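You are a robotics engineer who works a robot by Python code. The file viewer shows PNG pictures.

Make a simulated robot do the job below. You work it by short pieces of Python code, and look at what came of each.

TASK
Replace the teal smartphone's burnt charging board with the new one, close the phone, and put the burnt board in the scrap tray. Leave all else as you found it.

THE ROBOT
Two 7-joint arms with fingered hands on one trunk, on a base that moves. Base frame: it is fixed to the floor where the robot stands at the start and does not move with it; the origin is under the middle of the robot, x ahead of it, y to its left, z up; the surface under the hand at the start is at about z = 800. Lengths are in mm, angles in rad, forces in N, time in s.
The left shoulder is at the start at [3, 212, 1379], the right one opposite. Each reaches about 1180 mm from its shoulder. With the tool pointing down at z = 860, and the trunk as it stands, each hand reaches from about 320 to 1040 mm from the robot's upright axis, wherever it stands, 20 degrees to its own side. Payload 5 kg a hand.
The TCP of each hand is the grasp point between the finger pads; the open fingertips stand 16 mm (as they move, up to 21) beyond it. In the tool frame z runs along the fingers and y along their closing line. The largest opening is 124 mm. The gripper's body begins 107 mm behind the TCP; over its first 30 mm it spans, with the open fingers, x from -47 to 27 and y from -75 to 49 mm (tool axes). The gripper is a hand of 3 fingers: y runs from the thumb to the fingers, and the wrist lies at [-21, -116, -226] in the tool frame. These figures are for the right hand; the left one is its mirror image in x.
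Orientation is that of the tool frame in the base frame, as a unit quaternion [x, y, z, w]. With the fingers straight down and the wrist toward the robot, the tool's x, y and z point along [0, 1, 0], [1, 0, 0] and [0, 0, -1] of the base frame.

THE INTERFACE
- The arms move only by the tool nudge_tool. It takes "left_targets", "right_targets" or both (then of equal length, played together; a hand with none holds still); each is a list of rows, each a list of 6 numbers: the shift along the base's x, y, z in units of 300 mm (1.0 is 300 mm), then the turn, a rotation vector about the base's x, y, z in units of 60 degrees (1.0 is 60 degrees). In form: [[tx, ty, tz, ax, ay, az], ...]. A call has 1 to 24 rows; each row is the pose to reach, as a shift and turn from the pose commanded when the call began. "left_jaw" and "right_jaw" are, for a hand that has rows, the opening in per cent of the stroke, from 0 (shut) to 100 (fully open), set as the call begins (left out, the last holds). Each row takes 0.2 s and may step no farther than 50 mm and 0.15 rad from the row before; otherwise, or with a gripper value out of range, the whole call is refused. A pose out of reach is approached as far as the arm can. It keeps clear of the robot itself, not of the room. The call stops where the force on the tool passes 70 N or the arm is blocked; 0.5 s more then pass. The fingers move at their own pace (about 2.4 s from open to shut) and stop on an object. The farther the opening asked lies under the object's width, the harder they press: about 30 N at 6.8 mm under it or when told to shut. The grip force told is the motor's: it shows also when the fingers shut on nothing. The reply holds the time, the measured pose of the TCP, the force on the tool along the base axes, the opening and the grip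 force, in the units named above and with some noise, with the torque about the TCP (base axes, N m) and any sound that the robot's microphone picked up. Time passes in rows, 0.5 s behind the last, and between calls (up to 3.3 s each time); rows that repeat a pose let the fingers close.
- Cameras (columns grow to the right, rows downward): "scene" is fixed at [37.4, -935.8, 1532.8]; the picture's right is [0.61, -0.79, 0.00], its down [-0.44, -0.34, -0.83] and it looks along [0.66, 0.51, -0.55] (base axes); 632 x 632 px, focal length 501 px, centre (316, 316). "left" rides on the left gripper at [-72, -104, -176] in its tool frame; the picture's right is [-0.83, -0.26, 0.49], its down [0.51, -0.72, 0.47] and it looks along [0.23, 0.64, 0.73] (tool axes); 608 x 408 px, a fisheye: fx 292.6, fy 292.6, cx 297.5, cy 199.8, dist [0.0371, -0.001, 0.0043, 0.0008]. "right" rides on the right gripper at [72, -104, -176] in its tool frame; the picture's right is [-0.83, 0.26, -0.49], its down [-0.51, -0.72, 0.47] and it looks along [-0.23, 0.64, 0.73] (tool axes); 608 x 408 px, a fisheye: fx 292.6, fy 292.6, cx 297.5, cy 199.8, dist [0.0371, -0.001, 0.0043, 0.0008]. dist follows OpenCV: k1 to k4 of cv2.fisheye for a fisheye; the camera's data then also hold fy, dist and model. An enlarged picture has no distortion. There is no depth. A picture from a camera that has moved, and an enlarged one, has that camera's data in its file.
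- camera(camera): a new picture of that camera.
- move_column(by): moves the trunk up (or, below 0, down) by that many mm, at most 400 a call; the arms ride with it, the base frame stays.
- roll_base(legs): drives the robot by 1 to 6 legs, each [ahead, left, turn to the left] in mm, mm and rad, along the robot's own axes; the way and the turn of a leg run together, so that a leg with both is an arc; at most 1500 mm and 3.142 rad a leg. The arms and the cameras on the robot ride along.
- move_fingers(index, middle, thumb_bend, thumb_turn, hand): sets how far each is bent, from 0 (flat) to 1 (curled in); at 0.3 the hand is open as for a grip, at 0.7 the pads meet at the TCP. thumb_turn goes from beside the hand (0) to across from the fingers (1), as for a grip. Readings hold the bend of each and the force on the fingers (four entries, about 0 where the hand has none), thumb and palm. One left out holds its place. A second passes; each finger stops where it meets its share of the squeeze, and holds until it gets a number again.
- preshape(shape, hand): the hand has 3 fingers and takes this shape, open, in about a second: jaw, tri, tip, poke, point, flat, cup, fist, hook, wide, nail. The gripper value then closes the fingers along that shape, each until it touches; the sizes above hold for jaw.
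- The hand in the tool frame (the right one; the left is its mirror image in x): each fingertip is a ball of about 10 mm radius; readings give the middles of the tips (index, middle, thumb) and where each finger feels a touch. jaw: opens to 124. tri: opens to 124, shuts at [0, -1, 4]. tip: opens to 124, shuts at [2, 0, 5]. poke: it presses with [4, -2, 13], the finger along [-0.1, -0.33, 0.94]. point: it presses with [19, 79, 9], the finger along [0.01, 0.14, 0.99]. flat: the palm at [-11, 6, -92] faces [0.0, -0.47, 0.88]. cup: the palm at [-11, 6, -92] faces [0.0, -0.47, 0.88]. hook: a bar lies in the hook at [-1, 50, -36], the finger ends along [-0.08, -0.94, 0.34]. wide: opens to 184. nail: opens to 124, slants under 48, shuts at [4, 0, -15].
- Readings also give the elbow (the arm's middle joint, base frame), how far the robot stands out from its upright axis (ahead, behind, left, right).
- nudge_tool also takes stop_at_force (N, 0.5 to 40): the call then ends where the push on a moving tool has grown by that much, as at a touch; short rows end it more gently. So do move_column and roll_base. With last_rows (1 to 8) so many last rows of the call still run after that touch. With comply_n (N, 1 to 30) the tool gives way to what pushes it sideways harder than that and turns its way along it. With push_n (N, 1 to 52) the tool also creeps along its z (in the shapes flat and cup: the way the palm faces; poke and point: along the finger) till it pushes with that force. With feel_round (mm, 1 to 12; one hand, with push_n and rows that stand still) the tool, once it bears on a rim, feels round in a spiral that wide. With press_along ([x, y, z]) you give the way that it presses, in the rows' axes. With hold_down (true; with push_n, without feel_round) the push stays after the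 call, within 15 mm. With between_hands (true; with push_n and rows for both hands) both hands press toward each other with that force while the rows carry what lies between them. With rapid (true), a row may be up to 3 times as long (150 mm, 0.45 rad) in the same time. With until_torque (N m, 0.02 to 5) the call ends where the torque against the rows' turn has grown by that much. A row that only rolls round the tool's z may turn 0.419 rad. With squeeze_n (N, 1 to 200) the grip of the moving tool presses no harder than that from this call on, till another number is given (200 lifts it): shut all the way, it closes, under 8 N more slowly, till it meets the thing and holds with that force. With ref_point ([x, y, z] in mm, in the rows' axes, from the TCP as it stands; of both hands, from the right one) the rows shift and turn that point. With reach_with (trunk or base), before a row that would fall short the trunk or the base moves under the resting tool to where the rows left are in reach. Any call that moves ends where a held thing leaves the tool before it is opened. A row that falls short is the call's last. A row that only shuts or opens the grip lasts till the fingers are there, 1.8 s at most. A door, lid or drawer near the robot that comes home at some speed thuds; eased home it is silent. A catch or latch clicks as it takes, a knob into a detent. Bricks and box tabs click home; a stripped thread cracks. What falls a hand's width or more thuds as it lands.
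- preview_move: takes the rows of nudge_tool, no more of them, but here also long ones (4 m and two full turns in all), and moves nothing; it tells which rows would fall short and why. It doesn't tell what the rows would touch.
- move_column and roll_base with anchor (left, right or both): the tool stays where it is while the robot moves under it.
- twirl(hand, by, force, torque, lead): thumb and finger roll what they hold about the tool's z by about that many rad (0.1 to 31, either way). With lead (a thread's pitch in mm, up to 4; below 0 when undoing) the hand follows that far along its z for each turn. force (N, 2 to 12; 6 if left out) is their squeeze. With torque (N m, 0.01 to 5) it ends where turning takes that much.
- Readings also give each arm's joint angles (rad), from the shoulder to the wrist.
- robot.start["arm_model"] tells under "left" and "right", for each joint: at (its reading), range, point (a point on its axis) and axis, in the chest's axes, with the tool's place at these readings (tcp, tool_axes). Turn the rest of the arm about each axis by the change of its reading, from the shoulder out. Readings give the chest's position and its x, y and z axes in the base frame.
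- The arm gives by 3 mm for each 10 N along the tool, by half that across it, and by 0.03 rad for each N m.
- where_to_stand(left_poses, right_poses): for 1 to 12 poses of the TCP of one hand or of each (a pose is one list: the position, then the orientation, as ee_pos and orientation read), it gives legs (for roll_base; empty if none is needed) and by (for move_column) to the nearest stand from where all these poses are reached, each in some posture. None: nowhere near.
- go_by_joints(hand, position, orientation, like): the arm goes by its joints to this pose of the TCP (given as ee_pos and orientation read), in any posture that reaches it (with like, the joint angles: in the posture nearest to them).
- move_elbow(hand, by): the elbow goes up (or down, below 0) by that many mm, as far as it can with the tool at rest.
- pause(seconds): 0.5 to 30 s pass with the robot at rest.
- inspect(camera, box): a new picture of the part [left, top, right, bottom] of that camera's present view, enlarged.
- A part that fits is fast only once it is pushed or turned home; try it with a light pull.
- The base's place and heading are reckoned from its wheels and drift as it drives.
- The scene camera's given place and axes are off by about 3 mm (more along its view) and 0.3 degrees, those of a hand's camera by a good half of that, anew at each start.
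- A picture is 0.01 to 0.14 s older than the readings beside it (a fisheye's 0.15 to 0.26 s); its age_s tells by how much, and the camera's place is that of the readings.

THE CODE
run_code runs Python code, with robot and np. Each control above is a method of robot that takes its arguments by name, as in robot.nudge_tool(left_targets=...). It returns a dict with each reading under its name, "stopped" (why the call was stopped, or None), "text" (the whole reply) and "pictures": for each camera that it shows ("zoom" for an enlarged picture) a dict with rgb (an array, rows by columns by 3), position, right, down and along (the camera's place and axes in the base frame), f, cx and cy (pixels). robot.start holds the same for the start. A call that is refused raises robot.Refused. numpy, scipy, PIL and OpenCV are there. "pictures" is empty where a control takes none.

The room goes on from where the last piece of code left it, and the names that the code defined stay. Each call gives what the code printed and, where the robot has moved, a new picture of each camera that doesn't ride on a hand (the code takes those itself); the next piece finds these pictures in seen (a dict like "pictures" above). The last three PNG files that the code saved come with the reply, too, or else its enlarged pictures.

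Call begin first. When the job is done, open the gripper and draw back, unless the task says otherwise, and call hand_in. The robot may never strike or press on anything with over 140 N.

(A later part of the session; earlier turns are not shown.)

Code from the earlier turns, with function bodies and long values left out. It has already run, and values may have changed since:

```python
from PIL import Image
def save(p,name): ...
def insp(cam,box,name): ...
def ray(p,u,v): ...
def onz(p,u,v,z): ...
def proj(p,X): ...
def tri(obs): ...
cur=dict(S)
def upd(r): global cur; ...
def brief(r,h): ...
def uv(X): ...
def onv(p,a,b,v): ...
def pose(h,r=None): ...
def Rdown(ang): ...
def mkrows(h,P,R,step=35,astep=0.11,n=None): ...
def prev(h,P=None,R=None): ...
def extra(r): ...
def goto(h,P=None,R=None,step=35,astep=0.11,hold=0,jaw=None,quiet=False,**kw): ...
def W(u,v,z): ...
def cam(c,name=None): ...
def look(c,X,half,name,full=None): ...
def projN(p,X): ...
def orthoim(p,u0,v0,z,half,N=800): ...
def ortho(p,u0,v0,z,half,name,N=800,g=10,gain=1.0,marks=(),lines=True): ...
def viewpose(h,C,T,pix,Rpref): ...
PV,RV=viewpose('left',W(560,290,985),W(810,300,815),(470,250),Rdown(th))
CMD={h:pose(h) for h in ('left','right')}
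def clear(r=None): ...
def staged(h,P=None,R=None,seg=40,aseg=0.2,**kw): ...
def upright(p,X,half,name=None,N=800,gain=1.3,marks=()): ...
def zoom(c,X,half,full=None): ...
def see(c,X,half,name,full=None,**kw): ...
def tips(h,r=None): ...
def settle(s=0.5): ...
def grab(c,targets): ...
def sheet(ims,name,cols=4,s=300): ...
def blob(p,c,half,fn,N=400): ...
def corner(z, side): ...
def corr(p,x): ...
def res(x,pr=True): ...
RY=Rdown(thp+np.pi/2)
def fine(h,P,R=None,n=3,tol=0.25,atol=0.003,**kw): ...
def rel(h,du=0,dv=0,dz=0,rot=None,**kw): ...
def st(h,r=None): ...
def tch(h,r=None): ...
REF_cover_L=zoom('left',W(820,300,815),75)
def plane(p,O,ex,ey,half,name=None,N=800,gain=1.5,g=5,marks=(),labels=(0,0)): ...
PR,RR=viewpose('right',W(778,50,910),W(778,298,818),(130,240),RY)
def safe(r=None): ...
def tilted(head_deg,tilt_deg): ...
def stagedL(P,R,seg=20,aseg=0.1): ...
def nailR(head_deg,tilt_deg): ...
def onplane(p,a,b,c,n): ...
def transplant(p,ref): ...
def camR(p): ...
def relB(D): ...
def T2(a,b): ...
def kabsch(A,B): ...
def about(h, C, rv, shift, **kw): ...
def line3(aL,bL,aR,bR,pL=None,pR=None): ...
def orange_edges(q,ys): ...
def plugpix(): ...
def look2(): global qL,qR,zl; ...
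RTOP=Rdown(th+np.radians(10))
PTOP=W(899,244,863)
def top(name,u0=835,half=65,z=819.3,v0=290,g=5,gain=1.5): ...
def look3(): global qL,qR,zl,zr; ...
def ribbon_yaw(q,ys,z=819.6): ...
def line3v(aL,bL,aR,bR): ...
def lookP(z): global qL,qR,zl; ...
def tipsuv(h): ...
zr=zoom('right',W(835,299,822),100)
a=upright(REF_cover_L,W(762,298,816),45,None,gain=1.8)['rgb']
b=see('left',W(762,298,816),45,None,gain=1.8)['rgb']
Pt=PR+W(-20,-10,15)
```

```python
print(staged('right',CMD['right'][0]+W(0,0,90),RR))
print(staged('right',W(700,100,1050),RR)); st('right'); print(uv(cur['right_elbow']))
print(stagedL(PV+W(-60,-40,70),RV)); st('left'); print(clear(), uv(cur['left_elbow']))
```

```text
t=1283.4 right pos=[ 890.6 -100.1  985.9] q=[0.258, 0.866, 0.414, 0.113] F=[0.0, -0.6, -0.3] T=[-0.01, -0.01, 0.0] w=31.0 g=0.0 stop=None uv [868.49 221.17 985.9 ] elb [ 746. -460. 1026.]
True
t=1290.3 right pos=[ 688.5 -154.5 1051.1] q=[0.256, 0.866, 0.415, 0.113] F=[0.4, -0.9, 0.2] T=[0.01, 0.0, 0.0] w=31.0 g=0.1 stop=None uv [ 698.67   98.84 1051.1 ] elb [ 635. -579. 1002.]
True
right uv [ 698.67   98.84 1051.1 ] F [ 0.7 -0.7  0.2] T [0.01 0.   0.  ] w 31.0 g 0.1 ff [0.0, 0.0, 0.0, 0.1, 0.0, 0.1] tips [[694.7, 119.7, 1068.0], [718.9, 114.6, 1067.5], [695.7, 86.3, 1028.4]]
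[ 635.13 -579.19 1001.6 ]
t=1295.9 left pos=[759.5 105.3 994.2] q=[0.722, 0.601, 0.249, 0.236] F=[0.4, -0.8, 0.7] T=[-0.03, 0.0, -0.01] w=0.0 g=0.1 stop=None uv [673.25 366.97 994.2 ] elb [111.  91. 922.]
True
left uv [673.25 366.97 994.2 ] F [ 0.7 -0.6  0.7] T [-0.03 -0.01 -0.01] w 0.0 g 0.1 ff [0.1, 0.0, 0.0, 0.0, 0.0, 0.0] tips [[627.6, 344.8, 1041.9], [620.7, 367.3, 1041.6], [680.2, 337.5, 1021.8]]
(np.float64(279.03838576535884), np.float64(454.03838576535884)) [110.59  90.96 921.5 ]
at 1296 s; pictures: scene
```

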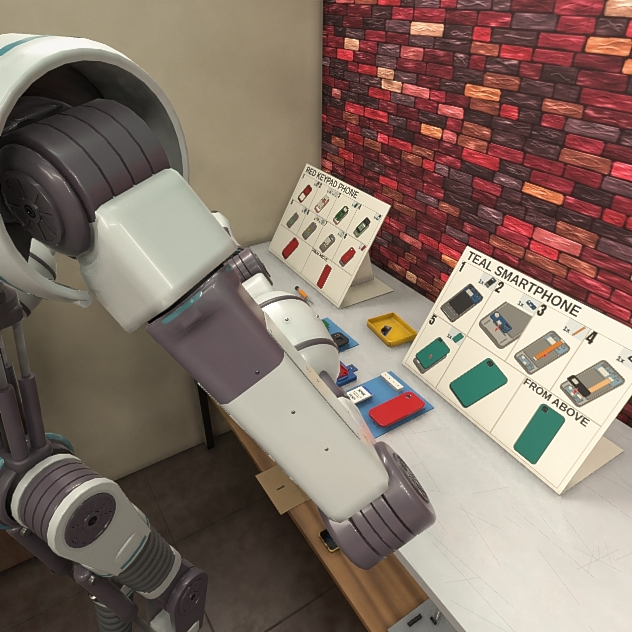

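```python
r=upd(robot.preshape(shape='jaw',hand='left')); extra(r); st('left')
print(staged('right',W(720,60,1080),nailR(70,0)))
r=rel('right',0,0,0,hold=10,jaw=100,squeeze_n=200,quiet=True); st('right'); st('left'); print(uv(cur['right_elbow']))
s0=np.asarray(robot.start['pictures']['scene']['rgb']).astype(np.uint8); s1=np.asarray(cam('scene')['rgb']).astype(np.uint8)
box=(150,150,632,520)
A=Image.fromarray(s0).crop(box).resize((964,740),Image.BICUBIC); B=Image.fromarray(s1).crop(box).resize((964,740),Image.BICUBIC)
A.save('start.png'); B.save('now.png')
cam('left','lf.png')
```

```text
left uv [673.25 366.97 994.3 ] F [-0.2  1.6  0.5] T [-0.02 -0.03  0.  ] w 114.1 g 0.2 ff [0.0, 0.1, 0.1, 0.0, 0.1, 0.0] tips [[729.8, 366.0, 1033.4], [723.5, 390.4, 1034.2], [623.2, 358.9, 947.8]]
t=1302.9 right pos=[ 692.8 -199.  1081.6] q=[0.35, 0.937, 0.0, 0.001] F=[-0.6, -0.5, -0.8] T=[-0.02, 0.0, -0.01] w=31.0 g=0.1 stop=None uv [ 718.42   58.73 1081.6 ] elb [ 808. -425. 1090.]
True
right uv [ 718.38   58.83 1081.7 ] F [-0.5 -0.5  0.3] T [-0.02 -0.02  0.  ] w 117.8 g 0.1 ff [0.0, 0.0, 0.1, 0.0, 0.0, 0.0] tips [[733.7, 126.9, 1078.2], [758.7, 120.3, 1076.8], [693.6, -8.6, 1080.0]]
left uv [673.44 367.04 994.2 ] F [-0.2 -0.7 -0.4] T [ 0.01 -0.02 -0.01] w 119.2 g 0.1 ff [0.0, 0.1, 0.0, 0.0, 0.1, 0.1] tips [[731.6, 367.3, 1035.7], [727.4, 391.6, 1037.1], [619.0, 359.4, 946.0]]
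[ 808.01 -425.35 1089.8 ]
at 1312 s; pictures: scene, start.png, now.png, lf.png
```

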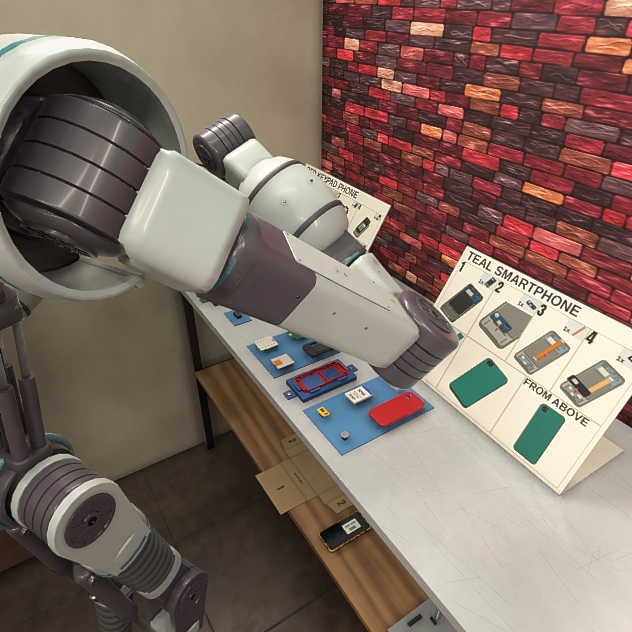

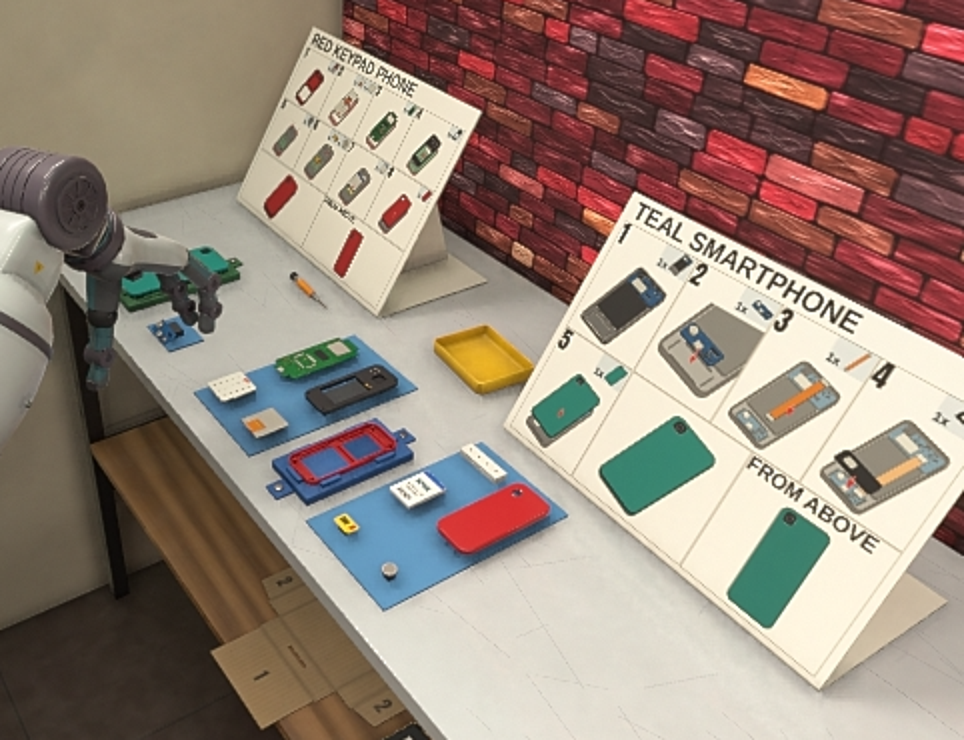

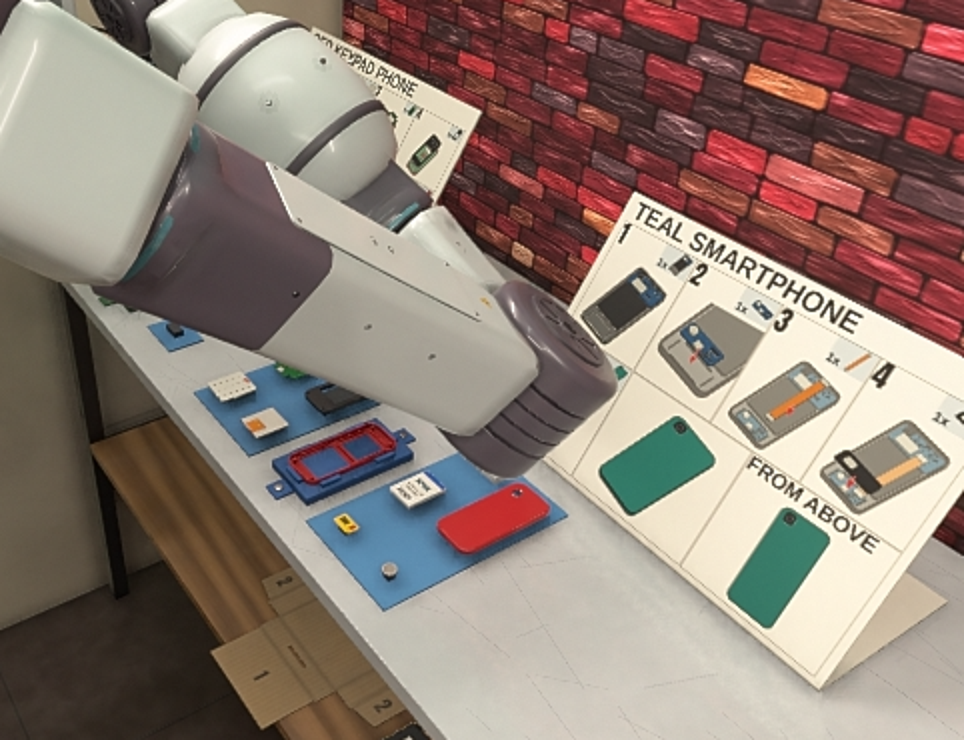

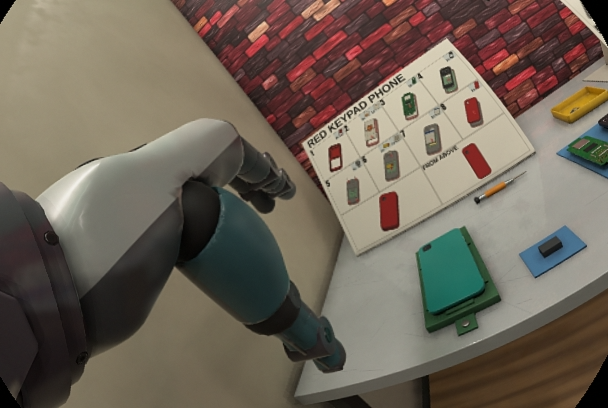

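```python
see('left',W(1082,-88,805),70,'tray_l.png',gain=1.5)
pr=cam('right','rf.png')
pl=cam('left'); upright(pl,W(900,120,805),260,'bench.png',gain=1.4)
```

```text
at 1317 s; pictures: tray_l.png, rf.png, bench.png
```

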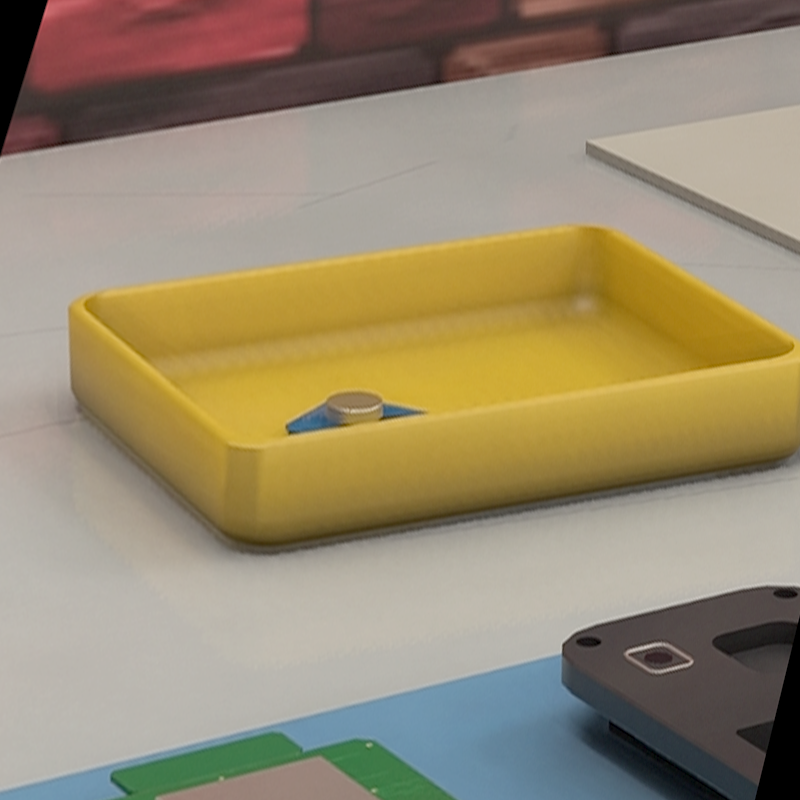

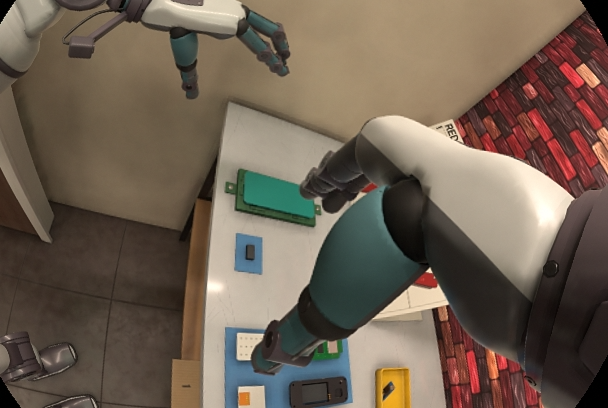

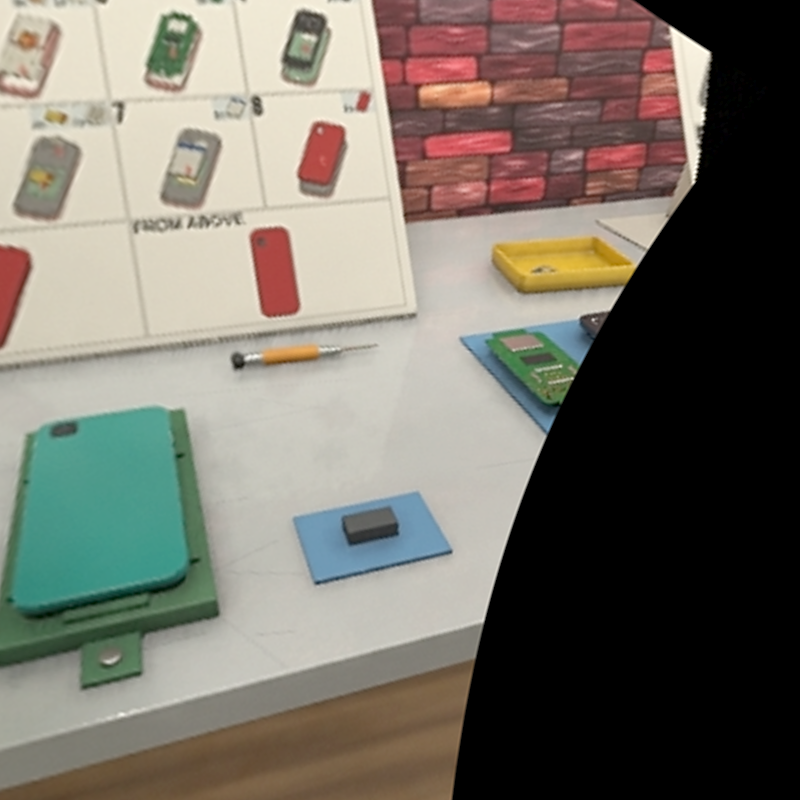

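Request:
hand_in()

```text
Handed in.
```

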